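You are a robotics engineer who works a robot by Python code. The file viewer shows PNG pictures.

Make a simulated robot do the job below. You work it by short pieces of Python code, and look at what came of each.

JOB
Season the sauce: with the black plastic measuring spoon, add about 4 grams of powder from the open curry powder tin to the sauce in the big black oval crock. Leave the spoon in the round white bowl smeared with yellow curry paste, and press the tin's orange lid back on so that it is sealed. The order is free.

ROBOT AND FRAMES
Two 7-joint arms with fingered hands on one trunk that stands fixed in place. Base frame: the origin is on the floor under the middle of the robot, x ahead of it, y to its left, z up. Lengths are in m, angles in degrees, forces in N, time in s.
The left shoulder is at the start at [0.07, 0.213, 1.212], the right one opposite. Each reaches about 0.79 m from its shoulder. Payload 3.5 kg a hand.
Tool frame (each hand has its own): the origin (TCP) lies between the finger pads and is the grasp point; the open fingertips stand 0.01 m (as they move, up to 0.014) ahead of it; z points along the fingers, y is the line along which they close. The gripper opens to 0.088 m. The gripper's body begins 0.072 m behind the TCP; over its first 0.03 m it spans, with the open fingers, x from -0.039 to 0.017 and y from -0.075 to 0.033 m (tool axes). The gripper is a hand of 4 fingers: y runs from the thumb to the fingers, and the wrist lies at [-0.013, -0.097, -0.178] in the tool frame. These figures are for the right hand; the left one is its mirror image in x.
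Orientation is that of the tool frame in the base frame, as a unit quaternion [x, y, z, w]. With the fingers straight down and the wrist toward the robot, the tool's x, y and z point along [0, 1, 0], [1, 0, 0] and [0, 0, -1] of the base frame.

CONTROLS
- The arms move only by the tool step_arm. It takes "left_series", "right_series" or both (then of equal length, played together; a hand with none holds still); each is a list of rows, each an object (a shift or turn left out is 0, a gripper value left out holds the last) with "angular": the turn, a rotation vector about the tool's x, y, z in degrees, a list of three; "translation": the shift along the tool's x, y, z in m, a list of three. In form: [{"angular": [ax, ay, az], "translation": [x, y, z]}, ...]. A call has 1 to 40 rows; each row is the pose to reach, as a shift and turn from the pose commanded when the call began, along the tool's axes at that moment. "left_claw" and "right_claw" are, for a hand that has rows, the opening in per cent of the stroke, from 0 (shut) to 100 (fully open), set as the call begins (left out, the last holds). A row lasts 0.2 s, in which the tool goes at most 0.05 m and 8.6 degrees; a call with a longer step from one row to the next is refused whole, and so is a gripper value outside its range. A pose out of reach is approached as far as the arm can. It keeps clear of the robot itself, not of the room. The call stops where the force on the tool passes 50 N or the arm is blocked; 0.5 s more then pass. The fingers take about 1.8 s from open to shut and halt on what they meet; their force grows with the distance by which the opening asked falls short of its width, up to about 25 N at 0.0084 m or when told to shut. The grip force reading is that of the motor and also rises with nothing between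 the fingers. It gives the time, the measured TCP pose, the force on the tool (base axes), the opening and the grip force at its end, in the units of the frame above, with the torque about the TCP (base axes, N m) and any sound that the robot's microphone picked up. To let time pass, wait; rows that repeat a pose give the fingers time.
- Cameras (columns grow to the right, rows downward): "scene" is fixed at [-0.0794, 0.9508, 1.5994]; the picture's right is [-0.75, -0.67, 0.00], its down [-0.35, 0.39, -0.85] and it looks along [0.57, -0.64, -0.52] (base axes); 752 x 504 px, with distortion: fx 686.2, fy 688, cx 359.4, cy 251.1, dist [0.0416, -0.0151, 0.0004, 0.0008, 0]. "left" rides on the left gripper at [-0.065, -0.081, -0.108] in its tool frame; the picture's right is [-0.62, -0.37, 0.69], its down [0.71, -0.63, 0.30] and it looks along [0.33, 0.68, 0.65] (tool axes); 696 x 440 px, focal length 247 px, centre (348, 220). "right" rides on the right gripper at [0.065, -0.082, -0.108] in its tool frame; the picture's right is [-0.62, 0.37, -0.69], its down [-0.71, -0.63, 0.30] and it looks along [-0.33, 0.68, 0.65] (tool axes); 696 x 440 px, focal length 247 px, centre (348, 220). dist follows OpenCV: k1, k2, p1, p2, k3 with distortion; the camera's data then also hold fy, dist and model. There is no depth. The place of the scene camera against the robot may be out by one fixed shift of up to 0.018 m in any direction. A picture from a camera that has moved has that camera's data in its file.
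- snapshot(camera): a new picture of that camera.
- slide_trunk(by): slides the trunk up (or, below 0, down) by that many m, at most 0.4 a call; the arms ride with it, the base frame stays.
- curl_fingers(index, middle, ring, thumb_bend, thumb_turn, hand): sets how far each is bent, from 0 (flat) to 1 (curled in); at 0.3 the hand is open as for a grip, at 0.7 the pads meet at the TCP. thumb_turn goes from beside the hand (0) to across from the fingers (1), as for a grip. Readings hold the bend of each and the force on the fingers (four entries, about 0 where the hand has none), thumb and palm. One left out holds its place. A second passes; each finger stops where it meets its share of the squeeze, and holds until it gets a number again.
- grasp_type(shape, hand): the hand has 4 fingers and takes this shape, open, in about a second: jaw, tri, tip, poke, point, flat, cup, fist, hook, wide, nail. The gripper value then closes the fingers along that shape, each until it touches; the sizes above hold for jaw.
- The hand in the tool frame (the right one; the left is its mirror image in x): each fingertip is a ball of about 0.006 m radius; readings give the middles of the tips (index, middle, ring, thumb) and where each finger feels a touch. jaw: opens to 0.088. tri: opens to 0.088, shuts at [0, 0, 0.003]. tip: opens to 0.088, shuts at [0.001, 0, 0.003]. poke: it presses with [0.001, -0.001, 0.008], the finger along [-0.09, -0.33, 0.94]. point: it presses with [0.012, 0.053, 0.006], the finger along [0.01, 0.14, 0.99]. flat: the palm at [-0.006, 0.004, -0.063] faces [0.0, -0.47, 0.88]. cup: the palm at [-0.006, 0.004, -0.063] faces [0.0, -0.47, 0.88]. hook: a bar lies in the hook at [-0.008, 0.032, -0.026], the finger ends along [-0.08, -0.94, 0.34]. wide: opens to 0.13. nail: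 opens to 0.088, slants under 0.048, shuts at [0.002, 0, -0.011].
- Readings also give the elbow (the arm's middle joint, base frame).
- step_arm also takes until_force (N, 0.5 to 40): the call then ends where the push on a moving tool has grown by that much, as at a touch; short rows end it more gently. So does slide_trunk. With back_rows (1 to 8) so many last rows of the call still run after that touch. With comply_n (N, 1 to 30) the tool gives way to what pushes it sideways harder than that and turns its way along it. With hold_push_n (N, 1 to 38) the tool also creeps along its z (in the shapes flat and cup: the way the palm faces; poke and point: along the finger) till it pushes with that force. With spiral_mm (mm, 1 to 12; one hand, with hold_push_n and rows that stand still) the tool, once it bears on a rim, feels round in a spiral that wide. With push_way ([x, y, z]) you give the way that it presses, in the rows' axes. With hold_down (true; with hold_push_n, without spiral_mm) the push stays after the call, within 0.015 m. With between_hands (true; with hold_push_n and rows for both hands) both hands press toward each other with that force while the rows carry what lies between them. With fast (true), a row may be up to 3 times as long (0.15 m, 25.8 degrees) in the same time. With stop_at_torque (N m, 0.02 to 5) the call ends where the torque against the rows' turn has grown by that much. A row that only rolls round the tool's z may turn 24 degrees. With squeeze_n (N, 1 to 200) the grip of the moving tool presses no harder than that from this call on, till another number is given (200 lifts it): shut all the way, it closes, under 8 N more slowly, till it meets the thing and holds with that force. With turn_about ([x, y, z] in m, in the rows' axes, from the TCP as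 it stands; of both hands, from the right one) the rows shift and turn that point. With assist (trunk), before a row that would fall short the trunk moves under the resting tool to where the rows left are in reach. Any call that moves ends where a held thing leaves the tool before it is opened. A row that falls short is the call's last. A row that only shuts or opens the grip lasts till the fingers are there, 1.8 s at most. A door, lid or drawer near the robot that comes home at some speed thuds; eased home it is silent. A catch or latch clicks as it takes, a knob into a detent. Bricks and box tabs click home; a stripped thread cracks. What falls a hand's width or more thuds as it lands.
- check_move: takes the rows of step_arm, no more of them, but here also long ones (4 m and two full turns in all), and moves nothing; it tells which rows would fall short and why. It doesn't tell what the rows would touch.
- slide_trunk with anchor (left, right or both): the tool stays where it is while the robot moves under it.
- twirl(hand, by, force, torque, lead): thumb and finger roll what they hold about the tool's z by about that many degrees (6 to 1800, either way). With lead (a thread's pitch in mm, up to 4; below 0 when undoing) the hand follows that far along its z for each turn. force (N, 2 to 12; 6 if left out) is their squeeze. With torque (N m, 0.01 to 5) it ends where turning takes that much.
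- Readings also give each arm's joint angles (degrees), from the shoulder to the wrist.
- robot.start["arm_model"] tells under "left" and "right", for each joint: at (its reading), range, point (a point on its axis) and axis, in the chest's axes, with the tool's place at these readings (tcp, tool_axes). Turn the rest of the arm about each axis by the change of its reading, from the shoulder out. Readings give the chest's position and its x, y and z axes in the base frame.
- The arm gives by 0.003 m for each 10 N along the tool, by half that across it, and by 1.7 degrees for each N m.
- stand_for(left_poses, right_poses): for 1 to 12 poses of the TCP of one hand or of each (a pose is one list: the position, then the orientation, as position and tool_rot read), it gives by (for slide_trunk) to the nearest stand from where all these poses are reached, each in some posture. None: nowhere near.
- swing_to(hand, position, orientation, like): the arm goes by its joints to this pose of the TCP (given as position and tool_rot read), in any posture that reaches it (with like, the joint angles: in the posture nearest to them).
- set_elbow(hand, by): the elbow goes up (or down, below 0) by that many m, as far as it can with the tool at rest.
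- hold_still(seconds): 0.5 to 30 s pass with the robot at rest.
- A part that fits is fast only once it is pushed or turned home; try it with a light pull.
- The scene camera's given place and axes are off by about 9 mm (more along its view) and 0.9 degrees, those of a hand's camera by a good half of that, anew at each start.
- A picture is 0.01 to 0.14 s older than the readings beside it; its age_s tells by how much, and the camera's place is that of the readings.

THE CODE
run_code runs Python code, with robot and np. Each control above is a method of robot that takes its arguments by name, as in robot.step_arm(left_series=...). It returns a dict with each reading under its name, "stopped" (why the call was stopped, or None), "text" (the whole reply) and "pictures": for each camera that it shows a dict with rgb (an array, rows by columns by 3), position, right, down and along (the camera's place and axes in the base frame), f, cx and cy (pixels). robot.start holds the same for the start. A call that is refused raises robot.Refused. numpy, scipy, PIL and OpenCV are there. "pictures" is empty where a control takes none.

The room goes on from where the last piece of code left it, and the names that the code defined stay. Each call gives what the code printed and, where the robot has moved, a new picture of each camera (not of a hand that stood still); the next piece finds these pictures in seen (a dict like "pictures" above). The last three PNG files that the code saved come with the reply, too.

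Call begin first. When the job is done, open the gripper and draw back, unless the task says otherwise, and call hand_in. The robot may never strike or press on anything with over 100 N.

Request:
begin()

```text
The code runs in /workdir/runs/start0.
time: 0.0
left_position: [0.3594, 0.4331, 1.279]
left_tool_rot: [0.707, 0.707, -0.001, -0.001]
left_force: [-0.8, 0.2, 1.0]
left_moment: [-0.03, 0.01, 0.02]
left_width: 0.0877
left_grasp_force: 0.0
left_shape: jaw
left_bend: [0.3, 0.3, 0.3, 0.3, 0.97]
left_finger forces: [0.1, 0.0, 0.1, 0.1, 0.0, 0.0]
left_fingertips: [[-0.0055, 0.05, 0.0025], [0.0092, 0.0493, 0.003], [0.023, 0.0498, -0.0009], [0.0003, -0.0505, 0.0005]]
left_joint angles: [168.0, -4.2, -75.5, 104.2, -68.1, -36.7, -11.9]
left_elbow: [0.1412, 0.2192, 1.4983]
right_position: [0.4687, 0.0145, 1.3268]
right_tool_rot: [0.706, 0.708, 0.0, 0.001]
right_force: [-0.2, -0.2, 0.4]
right_moment: [0.0, 0.0, 0.01]
right_width: 0.0873
right_grasp_force: 0.1
right_shape: jaw
right_bend: [0.3, 0.3, 0.3, 0.3, 0.97]
right_finger forces: [0.0, 0.0, 0.0, 0.0, 0.0, 0.1]
right_fingertips: [[0.0054, 0.0499, 0.0023], [-0.0087, 0.0495, 0.0029], [-0.0229, 0.0495, 0.0003], [-0.0004, -0.0504, 0.0003]]
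right_joint angles: [162.0, -2.8, 59.0, 76.7, 66.2, -41.3, -11.5]
right_elbow: [0.1716, -0.172, 1.4878]
trunk travel left (down, up): [-0.775, 0.065]
chest position: [0.0017, 0.0025, 1.2117]
chest axes: [[1.0, 0.0004, -0.002], [-0.0004, 1.0, -0.0012], [0.002, 0.0013, 1.0]]
at 0 s; pictures: scene, right, left
```

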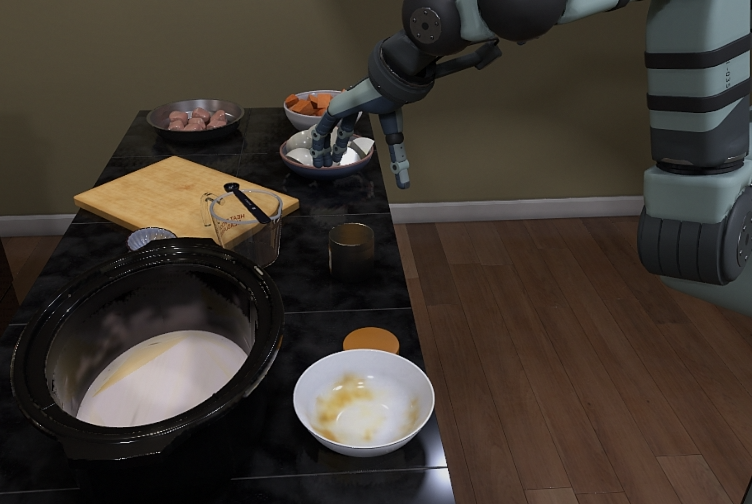

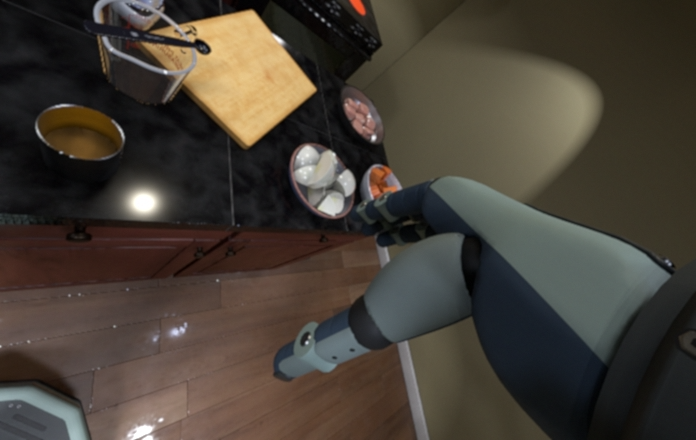

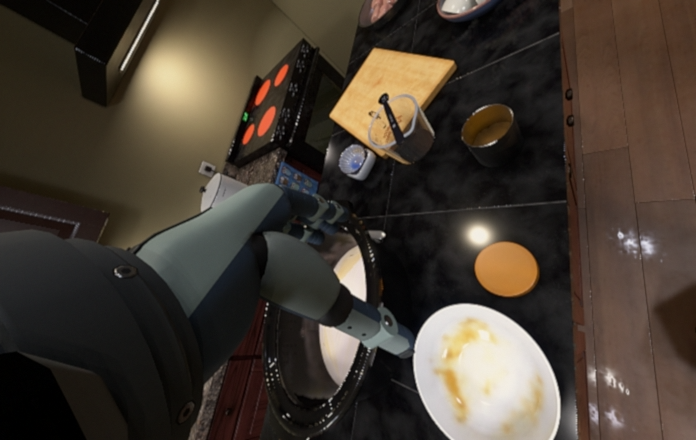

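```python
import numpy as np, cv2, json
from PIL import Image
print(robot.start.keys())
for k,p in robot.start['pictures'].items():
    print(k,{a:(b if a!='rgb' else b.shape) for a,b in p.items()})
print(robot.start['arm_model'])
def crop(p,x0,y0,x1,y1,s,name,gain=1.0,gamma=1.0):
    im=p['rgb'][y0:y1,x0:x1].astype(np.float32)/255
    im=np.clip(im*gain,0,1)**gamma
    im=cv2.resize((im*255).astype(np.uint8),None,fx=s,fy=s,interpolation=cv2.INTER_CUBIC)
    Image.fromarray(im).save(name)
S=robot.start['pictures']
crop(S['scene'],110,150,410,330,4,'a.png',gamma=0.6)
crop(S['left'],320,60,560,220,5,'b.png',gamma=0.6)
crop(S['right'],10,0,250,190,5,'c.png',gamma=0.6)
```

```text
dict_keys(['stopped', 'text', 'time', 'left_position', 'left_tool_rot', 'left_force', 'left_moment', 'left_width', 'left_grasp_force', 'left_shape', 'left_bend', 'left_finger forces', 'left_fingertips', 'left_joint angles', 'left_elbow', 'right_position', 'right_tool_rot', 'right_force', 'right_moment', 'right_width', 'right_grasp_force', 'right_shape', 'right_bend', 'right_finger forces', 'right_fingertips', 'right_joint angles', 'right_elbow', 'trunk travel left (down, up)', 'chest position', 'chest axes', 'pictures', 'arm_model'])
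scene {'position': array([-0.0794,  0.9508,  1.5994]), 'right': array([-0.7462, -0.6657,  0.    ]), 'down': array([-0.3479,  0.39  , -0.8526]), 'along': array([ 0.5676, -0.6362, -0.5226]), 'f': 686.2, 'cx': 359.4, 'cy': 251.1, 'fy': 688.0, 'dist': array([ 0.0416, -0.0151,  0.0004,  0.0008,  0.    ]), 'model': 'radial', 'age_s': 0.076, 'rgb': (504, 752, 3)}
right {'position': array([0.3864, 0.0798, 1.4348]), 'right': array([ 0.3714, -0.619 ,  0.692 ]), 'down': array([-0.6295, -0.7157, -0.3023]), 'along': array([ 0.6824, -0.3234, -0.6555]), 'f': 247.2, 'cx': 348.0, 'cy': 220.0, 'age_s': 0.032, 'rgb': (440, 696, 3)}
left {'position': array([0.2783, 0.3682, 1.3856]), 'right': array([-0.3684, -0.6215, -0.6914]), 'down': array([-0.6315,  0.7131, -0.3045]), 'along': array([ 0.6822,  0.3244, -0.6553]), 'f': 247.2, 'cx': 348.0, 'cy': 220.0, 'age_s': 0.023, 'rgb': (440, 696, 3)}
{'left': {'at': [167.96, -4.19, -75.47, 104.17, -68.08, -36.72, -11.92], 'range': [[-66.0, 170.0], [-23.0, 147.0], [-147.0, 147.0], [2.0, 144.0], [-84.0, 84.0], [-115.0, 115.0], [-172.0, 172.0]], 'point': [[0.0675, 0.1439, 0.0005], [0.0675, 0.2114, 0.0006], [0.0858, 0.2048, 0.0869], [0.1359, 0.2174, 0.289], [0.1882, 0.4336, 0.2676], [0.2569, 0.4426, 0.2469], [0.2902, 0.4427, 0.2031]], 'axis': [[0.0, -1.0, -0.0012], [-0.9784, -0.0003, 0.2067], [-0.2061, 0.0743, -0.9757], [-0.9433, 0.2499, 0.2183], [0.2635, 0.1644, 0.9506], [0.165, -0.9785, 0.1235], [-0.6043, -0.0014, 0.7968]], 'slides': [False, False, False, False, False, False, False], 'tcp': [0.3544, 0.4303, 0.0694], 'tool_axes': [[-0.0004, 1.0, 0.0014], [1.0, 0.0004, 0.0031], [0.0031, 0.0014, -1.0]]}, 'right': {'at': [162.04, -2.8, 59.0, 76.69, 66.22, -41.3, -11.45], 'range': [[-66.0, 170.0], [-23.0, 147.0], [-147.0, 147.0], [2.0, 144.0], [-84.0, 84.0],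 [-115.0, 115.0], [-172.0, 172.0]], 'point': [[0.0675, -0.1469, 0.0001], [0.0675, -0.2144, 0.0], [0.0946, -0.2102, 0.0842], [0.1717, -0.1756, 0.2749], [0.2957, 0.0072, 0.3091], [0.3658, -0.0022, 0.294], [0.399, -0.0021, 0.2502]], 'axis': [[0.0, -1.0, -0.0012], [0.9519, 0.0004, -0.3065], [0.3061, 0.0477, 0.9508], [-0.8236, 0.5141, 0.2393], [-0.188, 0.1507, -0.9705], [-0.1575, -0.98, -0.1216], [0.6042, 0.0017, -0.7968]], 'slides': [False, False, False, False, False, False, False], 'tcp': [0.4632, 0.0108, 0.1165], 'tool_axes': [[-0.0007, 1.0, 0.0017], [1.0, 0.0006, 0.003], [0.003, 0.0017, -1.0]]}}
at 0 s; pictures: a.png, b.png, c.png
```

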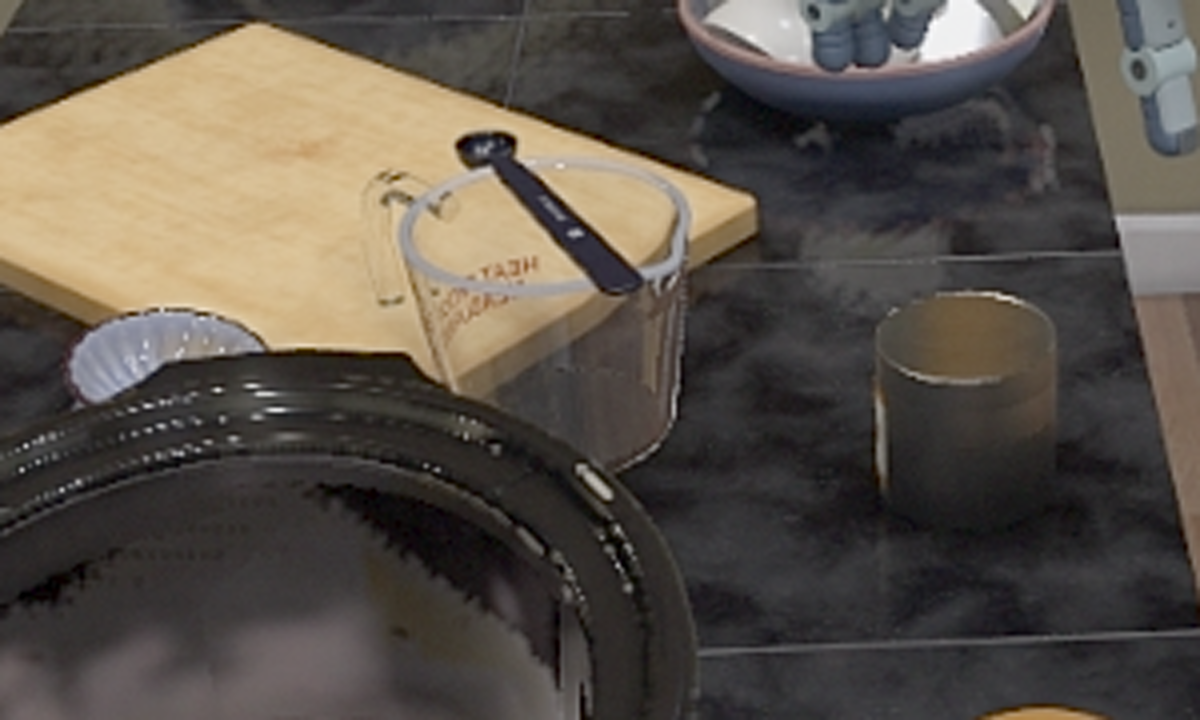

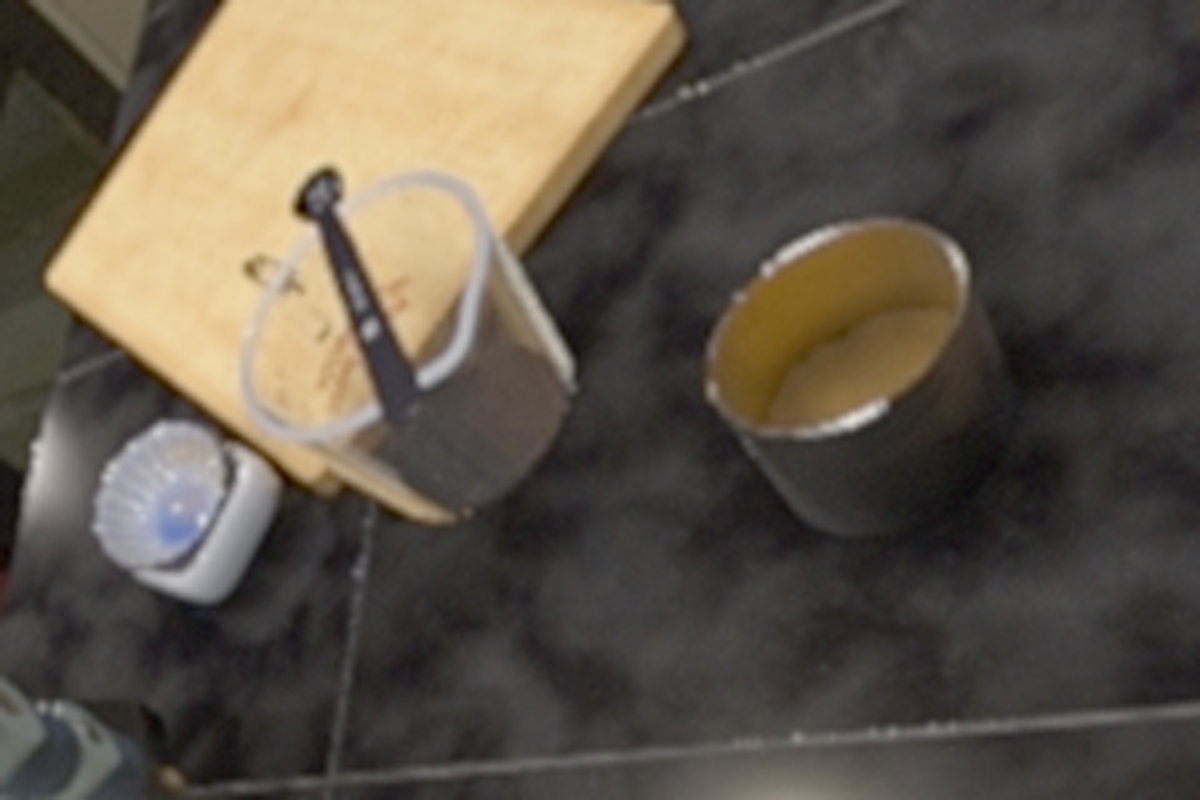

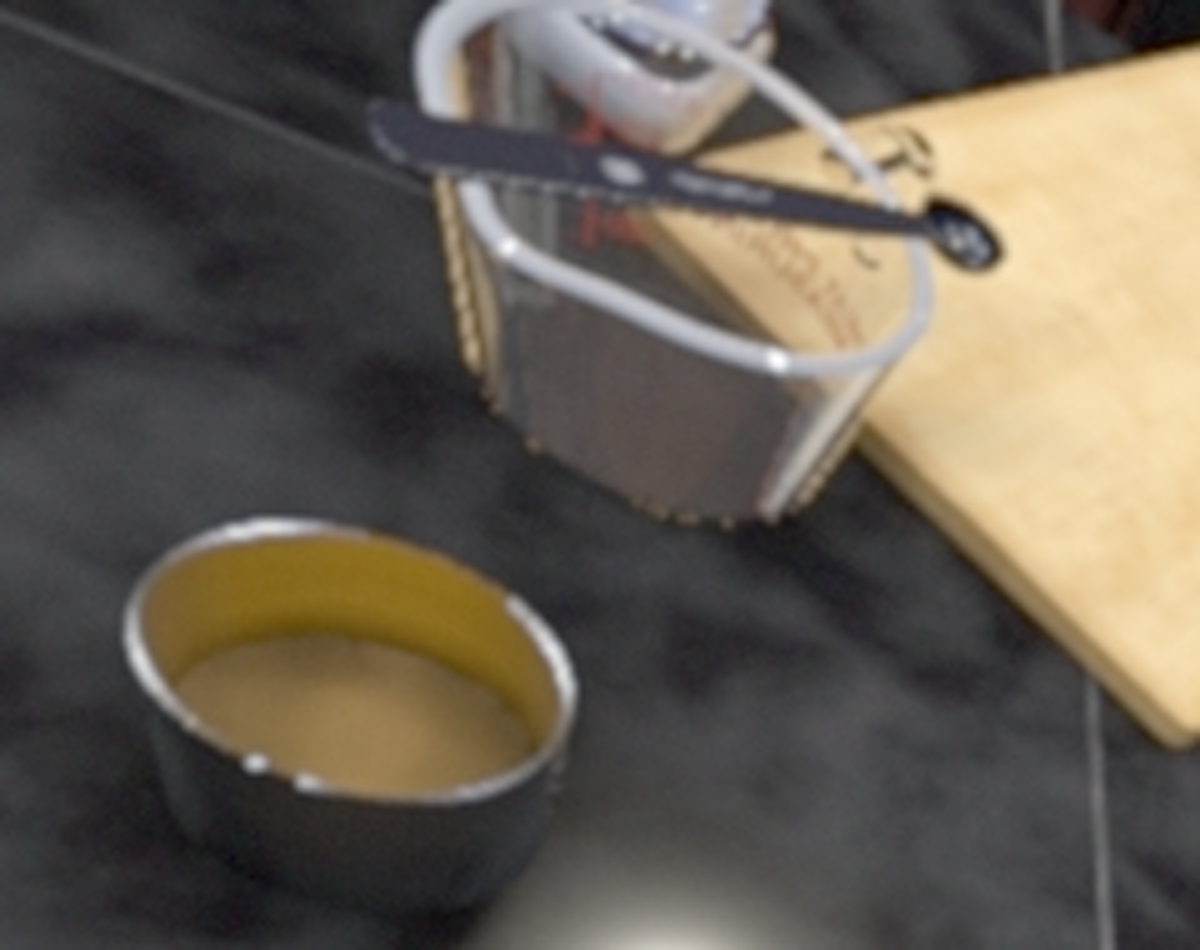

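```python
from scipy.spatial.transform import Rotation as Rot
from scipy.optimize import least_squares
np.set_printoptions(precision=4,suppress=True,linewidth=160)
def ray(p,u,v):
    if 'dist' in p and p.get('dist') is not None:
        K=np.array([[p['f'],0,p['cx']],[0,p.get('fy',p['f']),p['cy']],[0,0,1]])
        x,y=cv2.undistortPoints(np.array([[[u,v]]],dtype=np.float64),K,np.array(p['dist']))[0,0]
    else:
        x=(u-p['cx'])/p['f'];y=(v-p['cy'])/p['f']
    d=np.array(p['right'])*x+np.array(p['down'])*y+np.array(p['along'])
    return np.array(p['position']),d/np.linalg.norm(d)
def proj(p,X):
    X=np.atleast_2d(X)-np.array(p['position'])
    c=np.stack([X@p['right'],X@p['down'],X@p['along']],1)
    x=c[:,0]/c[:,2];y=c[:,1]/c[:,2]
    if 'dist' in p and p.get('dist') is not None:
        k1,k2,p1,p2,k3=p['dist'];r2=x*x+y*y
        s=1+k1*r2+k2*r2**2+k3*r2**3
        x,y=x*s+2*p1*x*y+p2*(r2+2*x*x),y*s+p1*(r2+2*y*y)+2*p2*x*y
    return np.stack([p['cx']+p['f']*x,p['cy']+p.get('fy',p['f'])*y],1)
def tri(obs):
    A=np.zeros((3,3));b=np.zeros(3);rs=[]
    for p,u,v in obs:
        o,d=ray(p,u,v);M=np.eye(3)-np.outer(d,d);A+=M;b+=M@o;rs.append((o,M))
    X=np.linalg.solve(A,b)
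    return X,np.array([np.linalg.norm(M@(X-o)) for o,M in rs])
def onz(p,u,v,z):
    o,d=ray(p,u,v);return o+d*(z-o[2])/d[2]
sc,L,R=S['scene'],S['left'],S['right']
def c2(x0,y0,s,u,v): return (x0+(u+0.5)/s-0.5,y0+(v+0.5)/s-0.5)
a=lambda u,v:(sc,*c2(110,150,4,u,v)); b=lambda u,v:(L,*c2(320,60,5,u,v)); c=lambda u,v:(R,*c2(10,0,5,u,v))
print('bowl of spoon',tri([a(487,148),b(319,193),c(963,235)]))
print('spoon end',tri([a(628,291),b(403,420),c(373,128)]))
print('spoon logo',tri([a(575,234),b(371,329),c(621,170)]))
print('tin top',tri([a(966,338),b(838,328),c(350,660)]))
print('board corner',tri([a(755,195),b(675,3),c(1190,735)]))
print('lid',tri([(sc,371,341),(L,506,268)]))
print('bowl',tri([(sc,364,399),(L,486,380)]))
```

```text
bowl of spoon (array([0.7735, 0.3104, 1.0759]), array([0.0112, 0.0076, 0.0039]))
spoon end (array([0.6304, 0.3581, 1.0815]), array([0.01  , 0.0058, 0.0042]))
spoon logo (array([0.6797, 0.3413, 1.081 ]), array([0.0111, 0.007 , 0.0043]))
tin top (array([0.5407, 0.2613, 1.054 ]), array([0.0116, 0.005 , 0.0067]))
board corner (array([0.7715, 0.1565, 0.9932]), array([0.0147, 0.0064, 0.0084]))
lid (array([0.39  , 0.3925, 1.0074]), array([0.0061, 0.0061]))
bowl (array([0.3053, 0.4989, 1.0305]), array([0.0088, 0.0088]))
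at 0 s; pictures: none, as the robot has not moved
```

```python
import pickle, time
last={'r':robot.start}
def pose(h='left',r=None):
    r=r or last['r']
    return np.array(r[h+'_position']),Rot.from_quat(r[h+'_tool_rot']).as_matrix()
def upd(r):
    last['r']=r; return r
r=upd(robot.hold_still(seconds=1))
print(r['text'])
print({k:v for k,v in r.items() if k not in('text',)})
for i in range(8):
    r=robot.hold_still(seconds=2); print(r['left_force'],r['left_moment'],r['right_force'],r['right_moment'])
r=robot.snapshot(camera='left'); print(r.keys()); print(r['text'])
```

```text
time: 1.0
left_position: [0.3592, 0.4331, 1.2791]
left_tool_rot: [0.706, 0.708, -0.001, -0.001]
left_force: [-0.1, 0.1, 0.4]
left_mean force: [0.29, -0.25, 0.15]
left_moment: [-0.03, 0.01, -0.01]
left_width: 0.0877
left_grasp_force: 0.1
left_shape: jaw
left_bend: [0.3, 0.3, 0.3, 0.3, 0.97]
left_finger forces: [0.0, 0.0, 0.0, 0.0, 0.0, 0.1]
left_fingertips: [[-0.0055, 0.05, 0.0025], [0.0092, 0.0493, 0.003], [0.023, 0.0498, -0.0009], [0.0003, -0.0505, 0.0005]]
left_joint angles: [168.0, -4.1, -75.5, 104.1, -68.1, -36.8, -11.9]
left_elbow: [0.1413, 0.2204, 1.5033]
right_position: [0.4685, 0.0145, 1.3267]
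right_tool_rot: [0.706, 0.708, -0.001, 0.001]
right_force: [-0.7, -0.4, -0.1]
right_mean force: [0.01, 0.02, 0.13]
right_moment: [-0.02, 0.0, -0.02]
right_width: 0.0873
right_grasp_force: 0.0
right_shape: jaw
right_bend: [0.3, 0.3, 0.3, 0.3, 0.97]
right_finger forces: [0.0, 0.1, 0.0, 0.1, 0.0, 0.0]
right_fingertips: [[0.0054, 0.0499, 0.0023], [-0.0087, 0.0495, 0.0029], [-0.0229, 0.0495, 0.0003], [-0.0004, -0.0504, 0.0003]]
right_joint angles: [162.1, -2.9, 59.0, 76.6, 66.2, -41.4, -11.5]
right_elbow: [0.174, -0.1762, 1.4866]
trunk travel left (down, up): [-0.775, 0.065]
chest position: [0.0017, 0.0025, 1.2117]
chest axes: [[1.0, 0.0, -0.002], [0.0, 1.0, -0.0013], [0.002, 0.0013, 1.0]]
{'stopped': None, 'time': 1.0, 'left_position': [0.3592, 0.4331, 1.2791], 'left_tool_rot': [0.706, 0.708, -0.001, -0.001], 'left_force': [-0.1, 0.1, 0.4], 'left_mean force': [0.29, -0.25, 0.15], 'left_moment': [-0.03, 0.01, -0.01], 'left_width': 0.0877, 'left_grasp_force': 0.1, 'left_shape': 'jaw', 'left_bend': [0.3, 0.3, 0.3, 0.3, 0.97], 'left_finger forces': [0.0, 0.0, 0.0, 0.0, 0.0, 0.1], 'left_fingertips': [[-0.0055, 0.05, 0.0025], [0.0092, 0.0493, 0.003], [0.023, 0.0498, -0.0009], [0.0003, -0.0505, 0.0005]], 'left_joint angles': [168.0, -4.1, -75.5, 104.1, -68.1, -36.8, -11.9], 'left_elbow': [0.1413, 0.2204, 1.5033], 'right_position': [0.4685, 0.0145, 1.3267], 'right_tool_rot': [0.706, 0.708, -0.001, 0.001], 'right_force': [-0.7, -0.4, -0.1], 'right_mean force': [0.01, 0.02, 0.13], 'right_moment': [-0.02, 0.0, -0.02], 'right_width': 0.0873, 'right_grasp_force': 0.0, 'right_shape': 'jaw', 'right_bend': [0.3, 0.3, 0.3, 0.3, 0.97], 'right_finger forces': [0.0, 0.1, 0.0, 0.1, 0.0, 0.0], 'right_fingertips': [[0.0054, 0.0499, 0.0023], [-0.0087, 0.0495, 0.0029], [-0.0229, 0.0495, 0.0003], [-0.0004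, -0.0504, 0.0003]], 'right_joint angles': [162.1, -2.9, 59.0, 76.6, 66.2, -41.4, -11.5], 'right_elbow': [0.174, -0.1762, 1.4866], 'trunk travel left (down, up)': [-0.775, 0.065], 'chest position': [0.0017, 0.0025, 1.2117], 'chest axes': [[1.0, 0.0, -0.002], [0.0, 1.0, -0.0013], [0.002, 0.0013, 1.0]], 'pictures': {}}
[0.4, 0.2, 1.6] [-0.01, 0.01, -0.01] [0.3, 0.8, 0.2] [0.0, 0.0, -0.01]
[0.5, -0.7, -0.5] [0.03, -0.01, -0.02] [0.5, -0.7, 0.3] [0.01, -0.02, 0.01]
[-0.6, 0.6, 0.2] [0.03, -0.01, 0.03] [-0.1, -0.1, 0.5] [-0.01, 0.01, 0.02]
[0.1, 0.3, 0.3] [0.0, -0.01, -0.01] [-0.1, 0.6, 0.9] [-0.01, 0.01, 0.02]
[0.1, -0.7, 0.1] [0.0, 0.0, -0.02] [-0.2, 0.3, 0.7] [0.03, 0.04, -0.01]
[-0.6, 0.0, 0.7] [-0.01, -0.04, 0.03] [-0.4, 0.1, -0.7] [0.05, -0.01, 0.0]
[-0.7, -0.5, 0.0] [-0.01, 0.01, 0.03] [-0.7, 0.6, -0.3] [-0.01, -0.02, -0.04]
[0.0, -0.6, 0.2] [0.01, -0.03, 0.01] [-0.2, -0.5, 0.7] [-0.02, 0.01, 0.02]
dict_keys(['stopped', 'text', 'taken', 'pictures'])
taken
at 17 s; pictures: scene
```

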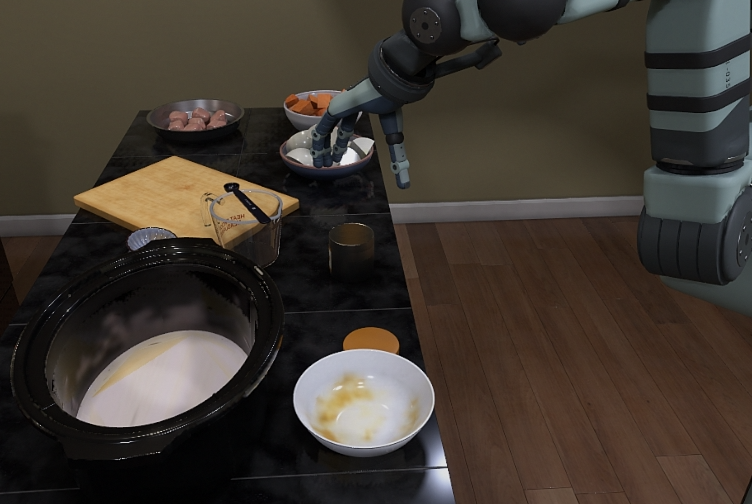

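```python
AM=robot.start['arm_model']
def fk(q,h='left',chest=None,allpts=False):
    m=AM[h]; Rm=np.eye(3); t=np.zeros(3); pts=[];axs=[]
    for i in range(7):
        p=np.array(m['point'][i]); ax=np.array(m['axis'][i]); ax=ax/np.linalg.norm(ax)
        pts.append(Rm@p+t); axs.append(Rm@ax)
        Ri=Rot.from_rotvec(ax*np.radians(q[i]-m['at'][i])).as_matrix()
        t=t+Rm@(p-Ri@p); Rm=Rm@Ri
    P=Rm@np.array(m['tcp'])+t; Rt=Rm@np.array(m['tool_axes']).T
    c=np.array(last['r']['chest position']) if chest is None else np.array(chest)
    Cx=np.array(last['r']['chest axes']).T
    if allpts: return Cx@P+c,Cx@Rt,np.array(pts)@Cx.T+c,np.array(axs)@Cx.T
    return Cx@P+c,Cx@Rt
print(fk(last['r']['left_joint angles'],allpts=True))
def ik(P,Rt,q0,h='left',chest=None,w=0.002,margin=3):
    rg=np.array(AM[h]['range']); lo=rg[:,0]+margin; hi=rg[:,1]-margin
    q0=np.clip(q0,lo+1e-3,hi-1e-3)
    def f(q):
        p,r=fk(q,h,chest)
        return np.r_[(p-P)*100,Rot.from_matrix(r@Rt.T).as_rotvec()*20,(q-q0)*w]
    s=least_squares(f,q0,bounds=(lo,hi),max_nfev=60)
    p,r=fk(s.x,h,chest)
    return s.x,np.linalg.norm(p-P),np.degrees(Rot.from_matrix(r@Rt.T).magnitude())
def ortho(M):
    u,_,v=np.linalg.svd(M); return u@v
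R0=np.array([[0,1,0],[1,0,0],[0,0,-1.]]).T
def Rz(a): return Rot.from_euler('z',a,degrees=True).as_matrix()
def Ry(a): return Rot.from_euler('y',a,degrees=True).as_matrix()
def Rx(a): return Rot.from_euler('x',a,degrees=True).as_matrix()
def quat(M): return Rot.from_matrix(M).as_quat().tolist()
cmd={h:pose(h) for h in('left','right')}
def rows_for(h,poses):
    p0,r0=cmd[h]
    return [{'translation':(r0.T@(p-p0)).tolist(),'angular':np.degrees(Rot.from_matrix(r0.T@r).as_rotvec()).tolist()} for p,r in poses]
def interp(p0,r0,p1,r1,ds=0.03,da=6):
    rv=Rot.from_matrix(r0.T@r1).as_rotvec()
    n=max(1,int(np.ceil(max(np.linalg.norm(p1-p0)/ds,np.degrees(np.linalg.norm(rv))/da)-1e-6)))
    return [(p0+(p1-p0)*k/n,r0@Rot.from_rotvec(rv*k/n).as_matrix()) for k in range(1,n+1)]
def brief(r,h='left'):
    print(f"t={r['time']} stop={r['stopped']} p={r[h+'_position']} F={r[h+'_force']} w={r[h+'_width']} g={r[h+'_grasp_force']} q={r[h+'_joint angles']} chestz={r['chest position'][2]}", {k:r[k] for k in r if 'sound' in k or 'hear' in k})
def play(h,poses,verbose=True,**kw):
    r=None
    for i in range(0,len(poses),40):
        ch=poses[i:i+40]
        r=upd(robot.step_arm(**{h+'_series':rows_for(h,ch)},**kw))
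        pm,rm=pose(h)
        ep=np.linalg.norm(pm-ch[-1][0]); ea=np.degrees(Rot.from_matrix(rm.T@ch[-1][1]).magnitude())
        if r['stopped'] or ep>0.004 or ea>2 or 'hold_push_n' in kw or 'comply_n' in kw:
            cmd[h]=(pm,rm)
            if verbose: print('  !! off',round(ep,4),round(ea,2),r['stopped']); 
            break
        cmd[h]=ch[-1]
    if verbose: brief(r,h); print('   err',pm-poses[-1][0],round(ea,2))
    return r
def goto(h,p,Rm=None,ds=0.03,da=6,hold=0,**kw):
    p0,r0=cmd[h]; Rm=r0 if Rm is None else Rm; p=np.array(p,float)
    ps=interp(p0,r0,p,Rm,ds,da); ps+= [ps[-1]]*hold
    return play(h,ps,**kw)
def chk(h,poses):
    r=robot.check_move(**{h+'_series':rows_for(h,poses)}); print(r['text']); return r
pics=[]
def snap(cam='left',tag=''):
    p=robot.snapshot(camera=cam)['pictures'][cam]
    p['tag']=tag;p['cam']=cam
    if cam!='scene': p['tcp']=pose(cam)
    pics.append(p); return p
# rough shapes
def fitcircle(obs,x0):
    def f(x):
        out=[]
        for p,u,v in obs:
            X=onz(p,u,v,x[2]); out.append(np.hypot(*(X[:2]-x[:2]))-x[3])
        return out
    s=least_squares(f,x0); return s.x,s.fun
print('tin',fitcircle([a(876,345),a(1056,330),a(970,292),a(960,383),b(707,370),b(968,280),b(880,218),b(790,437),c(128,630),c(576,700),c(300,520),c(420,800)],[.54,.26,1.05,.04]))
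for z in (1.13,1.16,1.19):
    print(z,[onz(sc,u,v,z)[:2] for u,v in[(11,370),(100,458),(200,418),(285,310),(180,238),(70,283)]])
    print(z,[onz(L,u,v,z)[:2] for u,v in[(383,290),(350,405),(290,436),(265,380),(355,218)]])
```

```text
(array([0.3559, 0.4333, 1.2799]), array([[-0.0007,  1.    ,  0.0008],
       [ 1.    ,  0.0007, -0.0007],
       [-0.0007,  0.0008, -1.    ]]), array([[0.0692, 0.1464, 1.2119],
       [0.0692, 0.2139, 1.2119],
       [0.0876, 0.2076, 1.2982],
       [0.138 , 0.2207, 1.5002],
       [0.1901, 0.4369, 1.4784],
       [0.2588, 0.4459, 1.4576],
       [0.292 , 0.4459, 1.4137]]), array([[-0.    , -1.    ,  0.0001],
       [-0.9781, -0.    ,  0.208 ],
       [-0.2074,  0.0715, -0.9756],
       [-0.9433,  0.2497,  0.2188],
       [ 0.2643,  0.166 ,  0.95  ],
       [ 0.1653, -0.9783,  0.125 ],
       [-0.6025,  0.0001,  0.7981]]))
tin (array([0.5431, 0.2591, 1.0566, 0.0364]), array([ 0.0079, -0.0072,  0.0074, -0.006 , -0.0034,  0.0012, -0.0084,  0.0059,  0.003 , -0.0009, -0.0069,  0.0073]))
1.13 [array([0.541, 0.786]), array([0.37  , 0.7875]), array([0.3434, 0.7008]), array([0.4083, 0.5325]), array([0.6333, 0.5152]), array([0.6428, 0.6674])]
1.13 [array([0.4157, 0.5017]), array([0.3377, 0.6135]), array([0.3513, 0.7363]), array([0.442 , 0.7781]), array([0.5356, 0.4826])]
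1.16 [array([0.5013, 0.7965]), array([0.3413, 0.7979]), array([0.3164, 0.7168]), array([0.3771, 0.5592]), array([0.5878, 0.543 ]), array([0.5967, 0.6855])]
1.16 [array([0.3996, 0.486 ]), array([0.3307, 0.5847]), array([0.3427, 0.6931]), array([0.4228, 0.73  ]), array([0.5054, 0.4692])]
1.19 [array([0.4617, 0.8071]), array([0.3126, 0.8084]), array([0.2894, 0.7328]), array([0.3459, 0.586 ]), array([0.5422, 0.5709]), array([0.5505, 0.7037])]
1.19 [array([0.3834, 0.4703]), array([0.3238, 0.5559]), array([0.3342, 0.6499]), array([0.4035, 0.6819]), array([0.4752, 0.4558])]
at 17 s; pictures: none, as the robot has not moved
```

```python
def save(p,name,s=1.6,gamma=0.7):
    crop(p,0,0,p['rgb'].shape[1],p['rgb'].shape[0],s,name,gamma=gamma)
snap('left','start');snap('right','start');snap('scene','start')
goto('left',[0.47,0.36,1.25],R0,hold=1); p1=snap()
goto('left',[0.56,0.38,1.22],Rz(15)@R0,hold=1); p2=snap()
save(p1,'a.png');save(p2,'b.png')
```

```text
t=19.4 stop=None p=[0.4678, 0.359, 1.25] F=[0.5, -0.5, -0.6] w=0.0877 g=0.1 q=[158.4, -11.3, -60.2, 100.9, -61.8, -26.0, 2.1] chestz=1.2117 {}
   err [-0.0022 -0.001   0.    ] 0.23
t=20.9 stop=None p=[0.5593, 0.3775, 1.2198] F=[0.0, -0.3, 0.6] w=0.0877 g=0.1 q=[146.6, -8.7, -53.2, 86.1, -48.1, -23.6, 21.1] chestz=1.2099 {}
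   err [-0.0007 -0.0025 -0.0002] 0.26
at 21 s; pictures: scene, left, a.png, b.png
```

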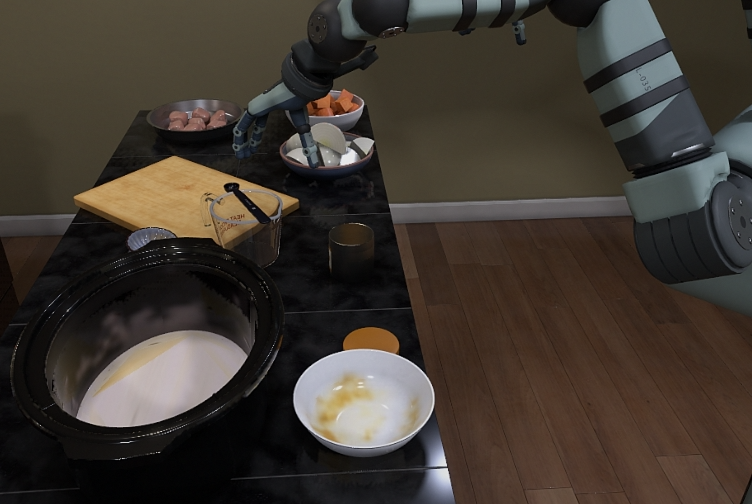

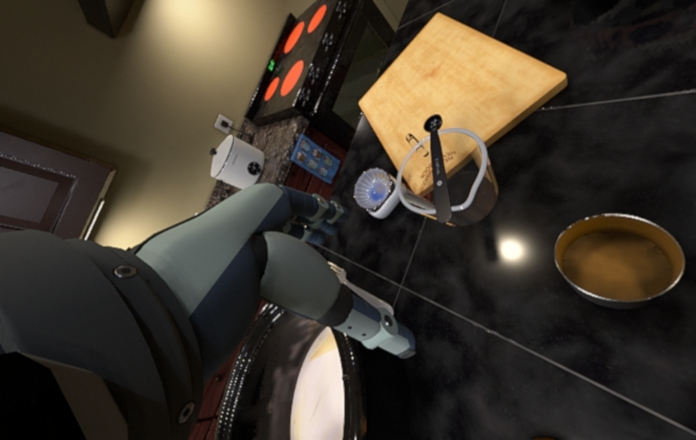

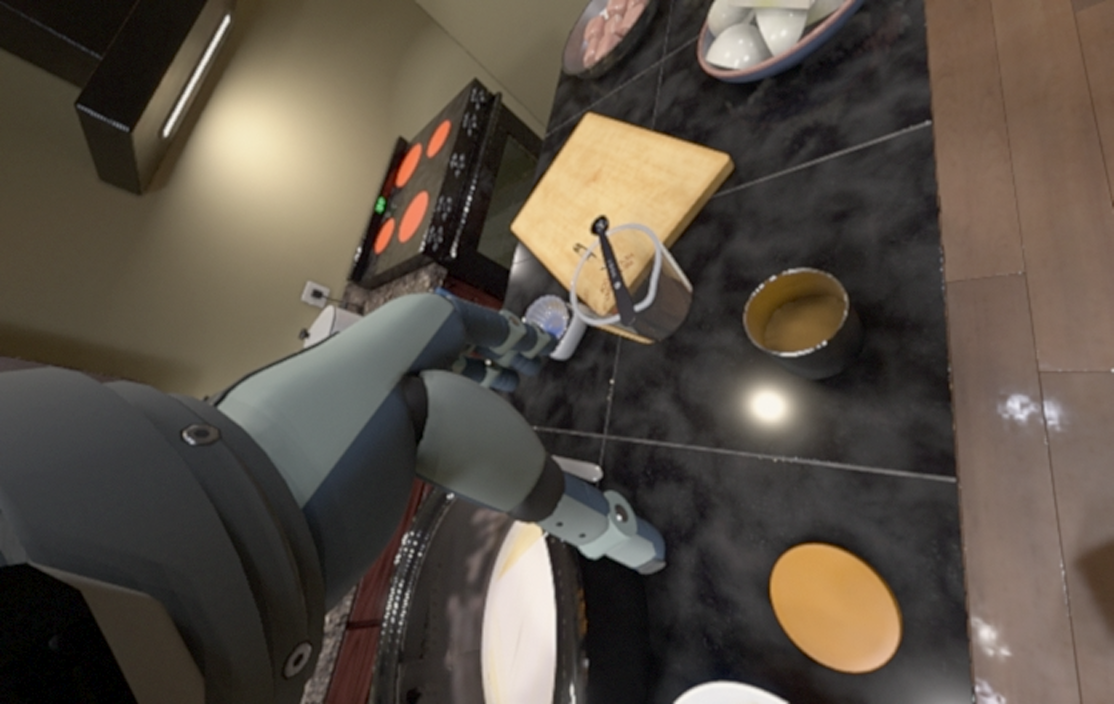

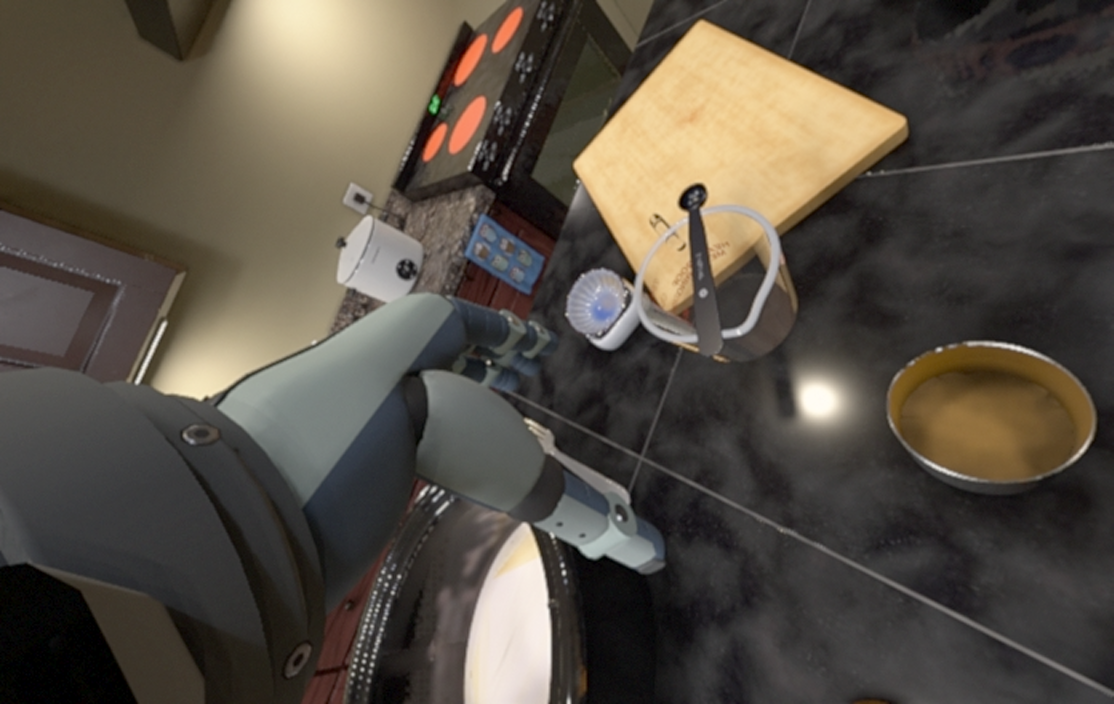

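```python
rng=np.random.default_rng(0)
def ikall(P,Rt,h='left',chest=None,n=12):
    rg=np.array(AM[h]['range']);out=[]
    for i in range(n):
        q0=np.array(last['r'][h+'_joint angles']) if i==0 else rng.uniform(rg[:,0],rg[:,1])
        q,ep,ea=ik(P,Rt,q0,h,chest,w=0.0003)
        if ep<0.002 and ea<1: out.append(q)
    return out
G=np.array([0.678,0.342,1.081])
for yaw in (71,-109):
    for cz in (1.27,1.21,1.1):
        s=ikall(G,Rz(yaw)@R0,chest=[0.0017,0.0025,cz],n=8)
        print(yaw,cz,[np.round(q) for q in s[:4]])
    print(robot.stand_for(left_poses=[G.tolist()+quat(Rz(yaw)@R0)])['text'])
```

```text
71 1.27 [array([107.,  -9., -38.,  44.,  -6., -53.,  77.]), array([  73.,   11.,  143.,   35.,  -37.,   94., -140.]), array([103.,  -4., -11.,  32.,  41., -52.,  36.]), array([ 84.,  15., 144.,  21.,  50.,  85., -63.])]
71 1.21 [array([112.,  -8., -38.,  43.,  -7., -59.,  74.]), array([  79.,   12.,  141.,   35.,  -34.,   99., -141.]), array([101.,  -3., -16.,  16.,  50., -65.,  24.]), array([110.,  -5., -17.,  34.,  35., -59.,  39.])]
71 1.1 [array([115.,  -2., -36.,  23.,  -3., -78.,  65.]), array([  97.,    8.,  144.,   19.,  -13.,   99., -129.]), array([ 100.,    6.,  144.,   11.,  -18.,   95., -134.]), array([114.,  -3., -32.,  21.,  11., -79.,  53.])]
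by: None
-109 1.27 []
-109 1.21 []
-109 1.1 []
by: None
at 21 s; pictures: scene
```

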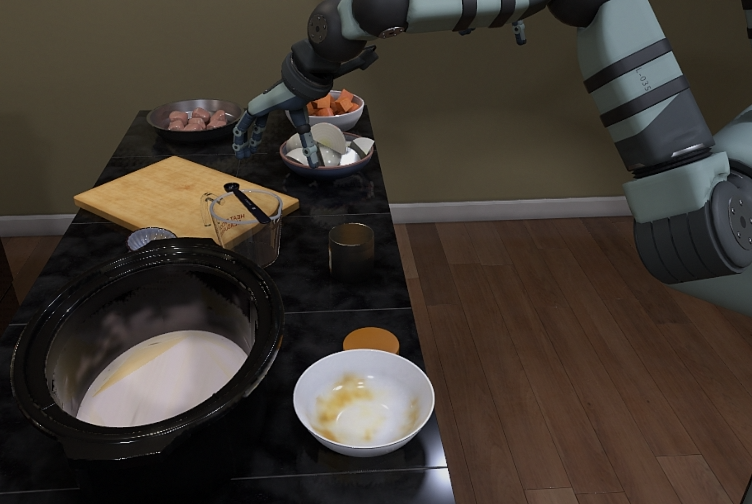

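```python
for z in (1.17,1.081):
    chk('left',[(np.array([0.678,0.342,1.2]),Rz(71)@R0),(np.array([0.678,0.342,z]),Rz(71)@R0)])
for yaw in (0,30,50,60,71):
    print(yaw,robot.stand_for(left_poses=[G.tolist()+quat(Rz(yaw)@R0)])['text'], robot.stand_for(right_poses=[G.tolist()+quat(Rz(yaw)@R0)])['text'])
```

```text
every row is in reach
left fingertips at the last pose, as now bent (base frame): [[0.698, 0.385, 1.169], [0.685, 0.391, 1.168], [0.672, 0.395, 1.171], [0.661, 0.293, 1.17]]
every row is in reach
left fingertips at the last pose, as now bent (base frame): [[0.698, 0.385, 1.08], [0.685, 0.391, 1.079], [0.672, 0.395, 1.082], [0.661, 0.293, 1.081]]
0 by: 0.0 by: None
30 by: 0.0 by: None
50 by: 0.0 by: None
60 by: 0.0 by: None
71 by: None by: None
at 21 s; pictures: scene
```

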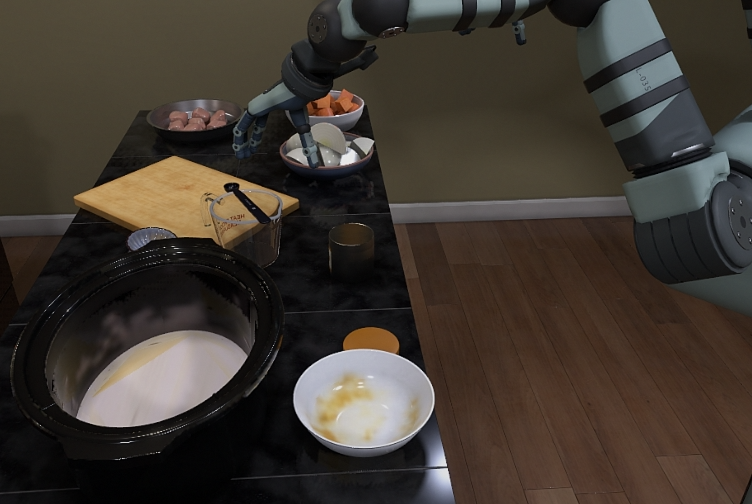

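```python
goto('right',[0.44,-0.12,1.30],R0,hold=1); snap('right')
goto('left',[0.60,0.37,1.19],Rz(40)@R0,hold=2); p3=snap();snap('scene')
goto('left',[0.66,0.345,1.19],Rz(71)@R0,hold=2); p4=snap();snap('scene')
goto('left',[0.675,0.38,1.135],Rz(60)@R0,hold=2); p5=snap();snap('scene')
save(p3,'a.png');save(p4,'b.png');save(p5,'c.png')
```

```text
t=23.1 stop=None p=[0.4384, -0.1207, 1.3013] F=[-0.4, -0.2, 0.1] w=0.0873 g=0.0 q=[166.2, 24.1, 60.0, 103.9, 69.6, -31.3, -14.0] chestz=1.2109 {}
   err [-0.0016 -0.0007  0.0013] 0.18
t=25.4 stop=None p=[0.5999, 0.3704, 1.1909] F=[-0.2, -0.2, 0.6] w=0.0877 g=0.0 q=[138.4, -14.7, -49.9, 79.9, -33.7, -30.4, 47.0] chestz=1.2105 {}
   err [-0.0001  0.0004  0.0009] 0.23
t=27.5 stop=None p=[0.6602, 0.3433, 1.1919] F=[-0.5, -0.3, 0.1] w=0.0877 g=0.0 q=[124.3, -8.5, -40.2, 43.8, -15.0, -67.1, 73.8] chestz=1.2115 {}
   err [ 0.0002 -0.0017  0.0019] 0.26
t=28.7 stop=None p=[0.6736, 0.3773, 1.1357] F=[0.5, 1.2, 0.3] w=0.0877 g=0.1 q=[120.5, -5.9, -42.7, 49.1, -18.4, -51.1, 66.3] chestz=1.2115 {}
   err [-0.0014 -0.0027  0.0007] 0.23
at 29 s; pictures: scene, right, left, a.png, b.png, c.png
```

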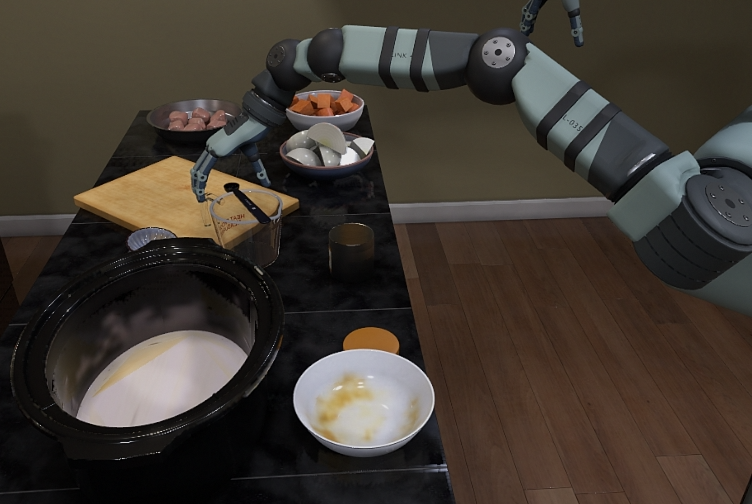

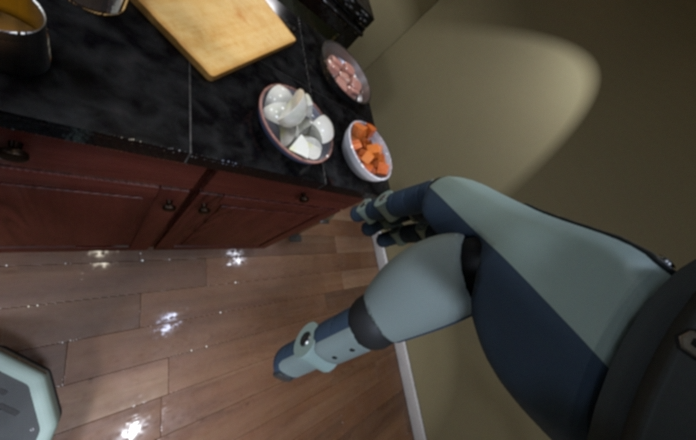

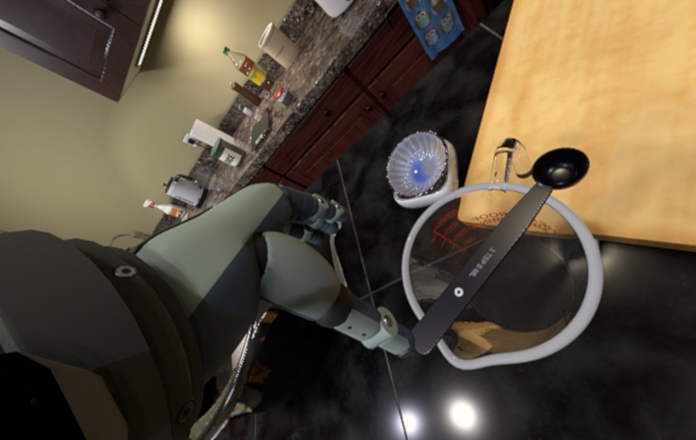

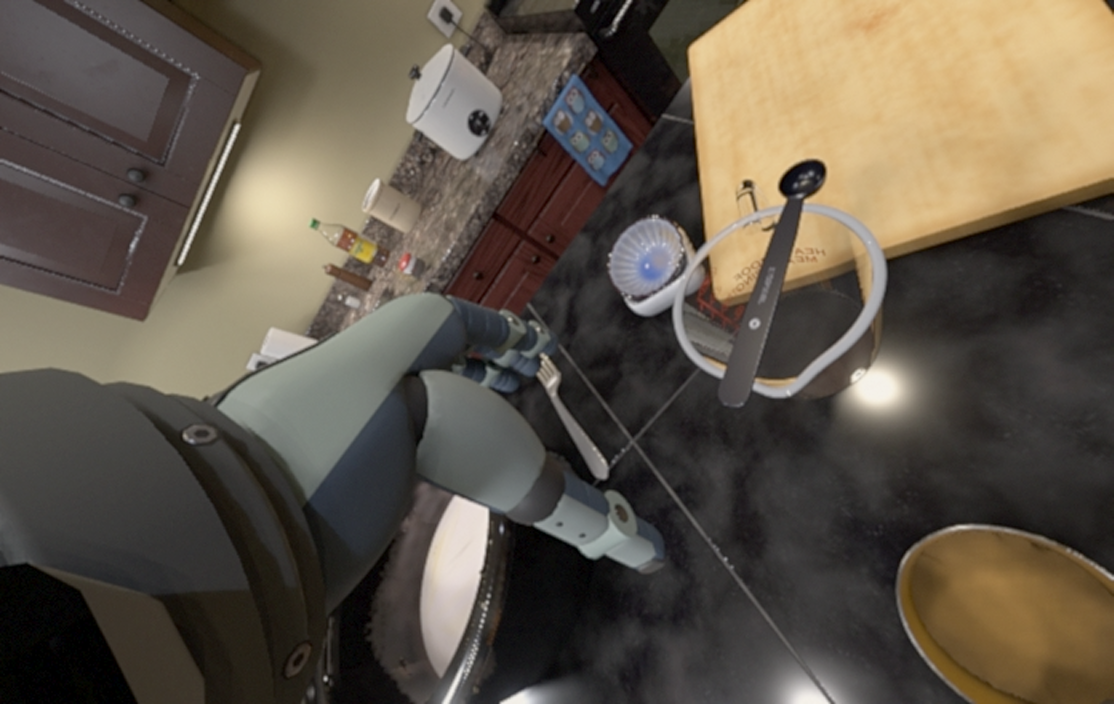

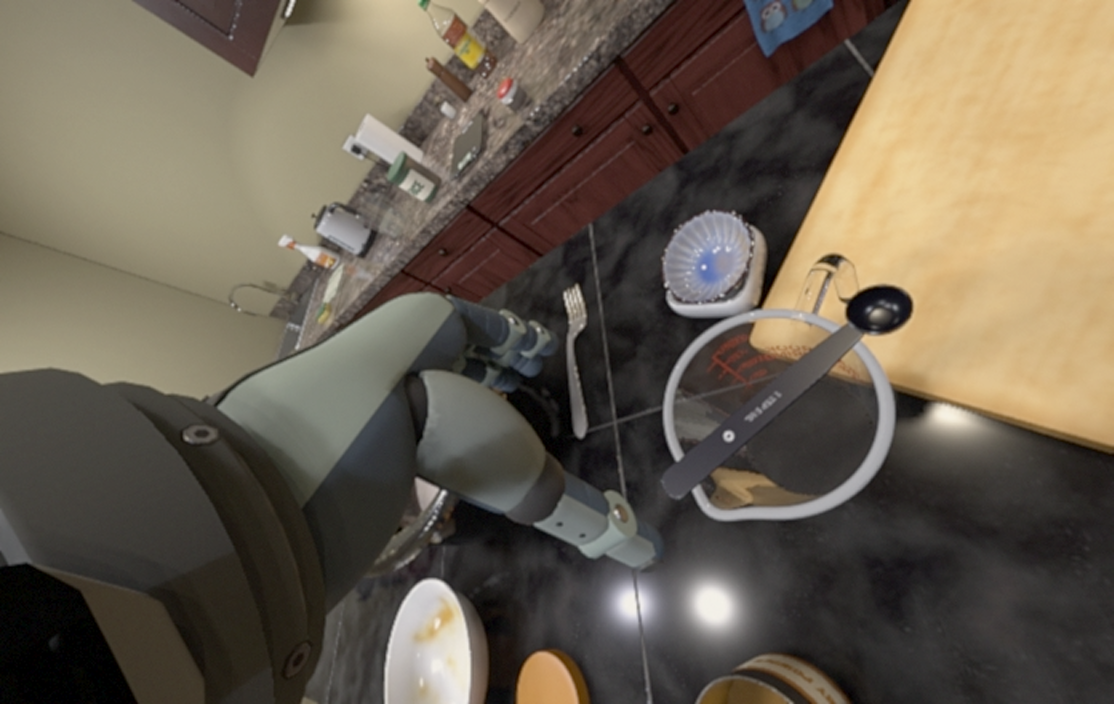

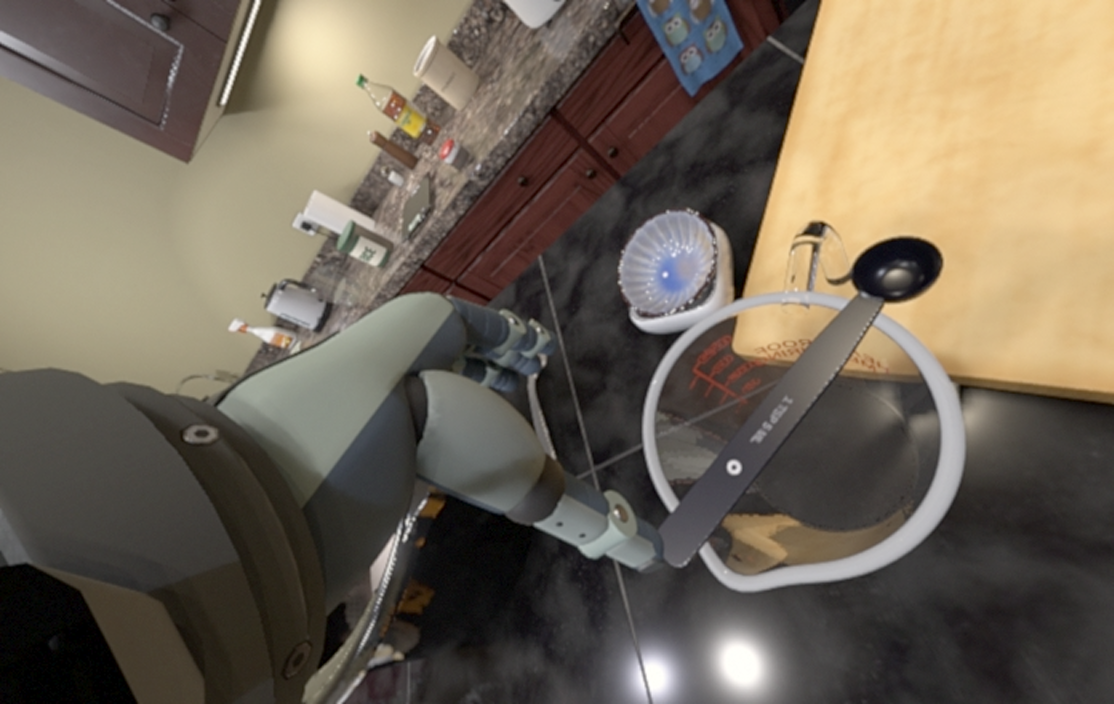

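```python
crop(p5,400,130,610,370,4,'a.png',gamma=0.7)
goto('left',[0.675,0.36,1.20],Rz(60)@R0,hold=1)
goto('left',[0.62,0.20,1.19],Rz(75)@R0,hold=2); p6=snap();snap('scene')
chk('left',[(np.array([0.56,0.18,1.17]),Rz(110)@R0)])
save(p6,'b.png')
```

```text
t=29.7 stop=None p=[0.6737, 0.3588, 1.2012] F=[0.3, -0.2, -0.6] w=0.0877 g=0.1 q=[124.4, -4.4, -40.0, 40.6, -18.2, -62.3, 64.9] chestz=1.2115 {}
   err [-0.0013 -0.0012  0.0012] 0.19
t=33.1 stop=None p=[0.6202, 0.1992, 1.1911] F=[0.2, -0.5, -0.2] w=0.0877 g=0.2 q=[122.1, -14.7, -42.3, 28.5, -70.9, -80.9, 138.4] chestz=1.2124 {}
   err [ 0.0002 -0.0008  0.0011] 0.26
every row is in reach
left fingertips at the last pose, as now bent (base frame): [[0.547, 0.226, 1.169], [0.533, 0.223, 1.168], [0.52, 0.218, 1.171], [0.576, 0.132, 1.17]]
at 33 s; pictures: scene, left, a.png, b.png
```

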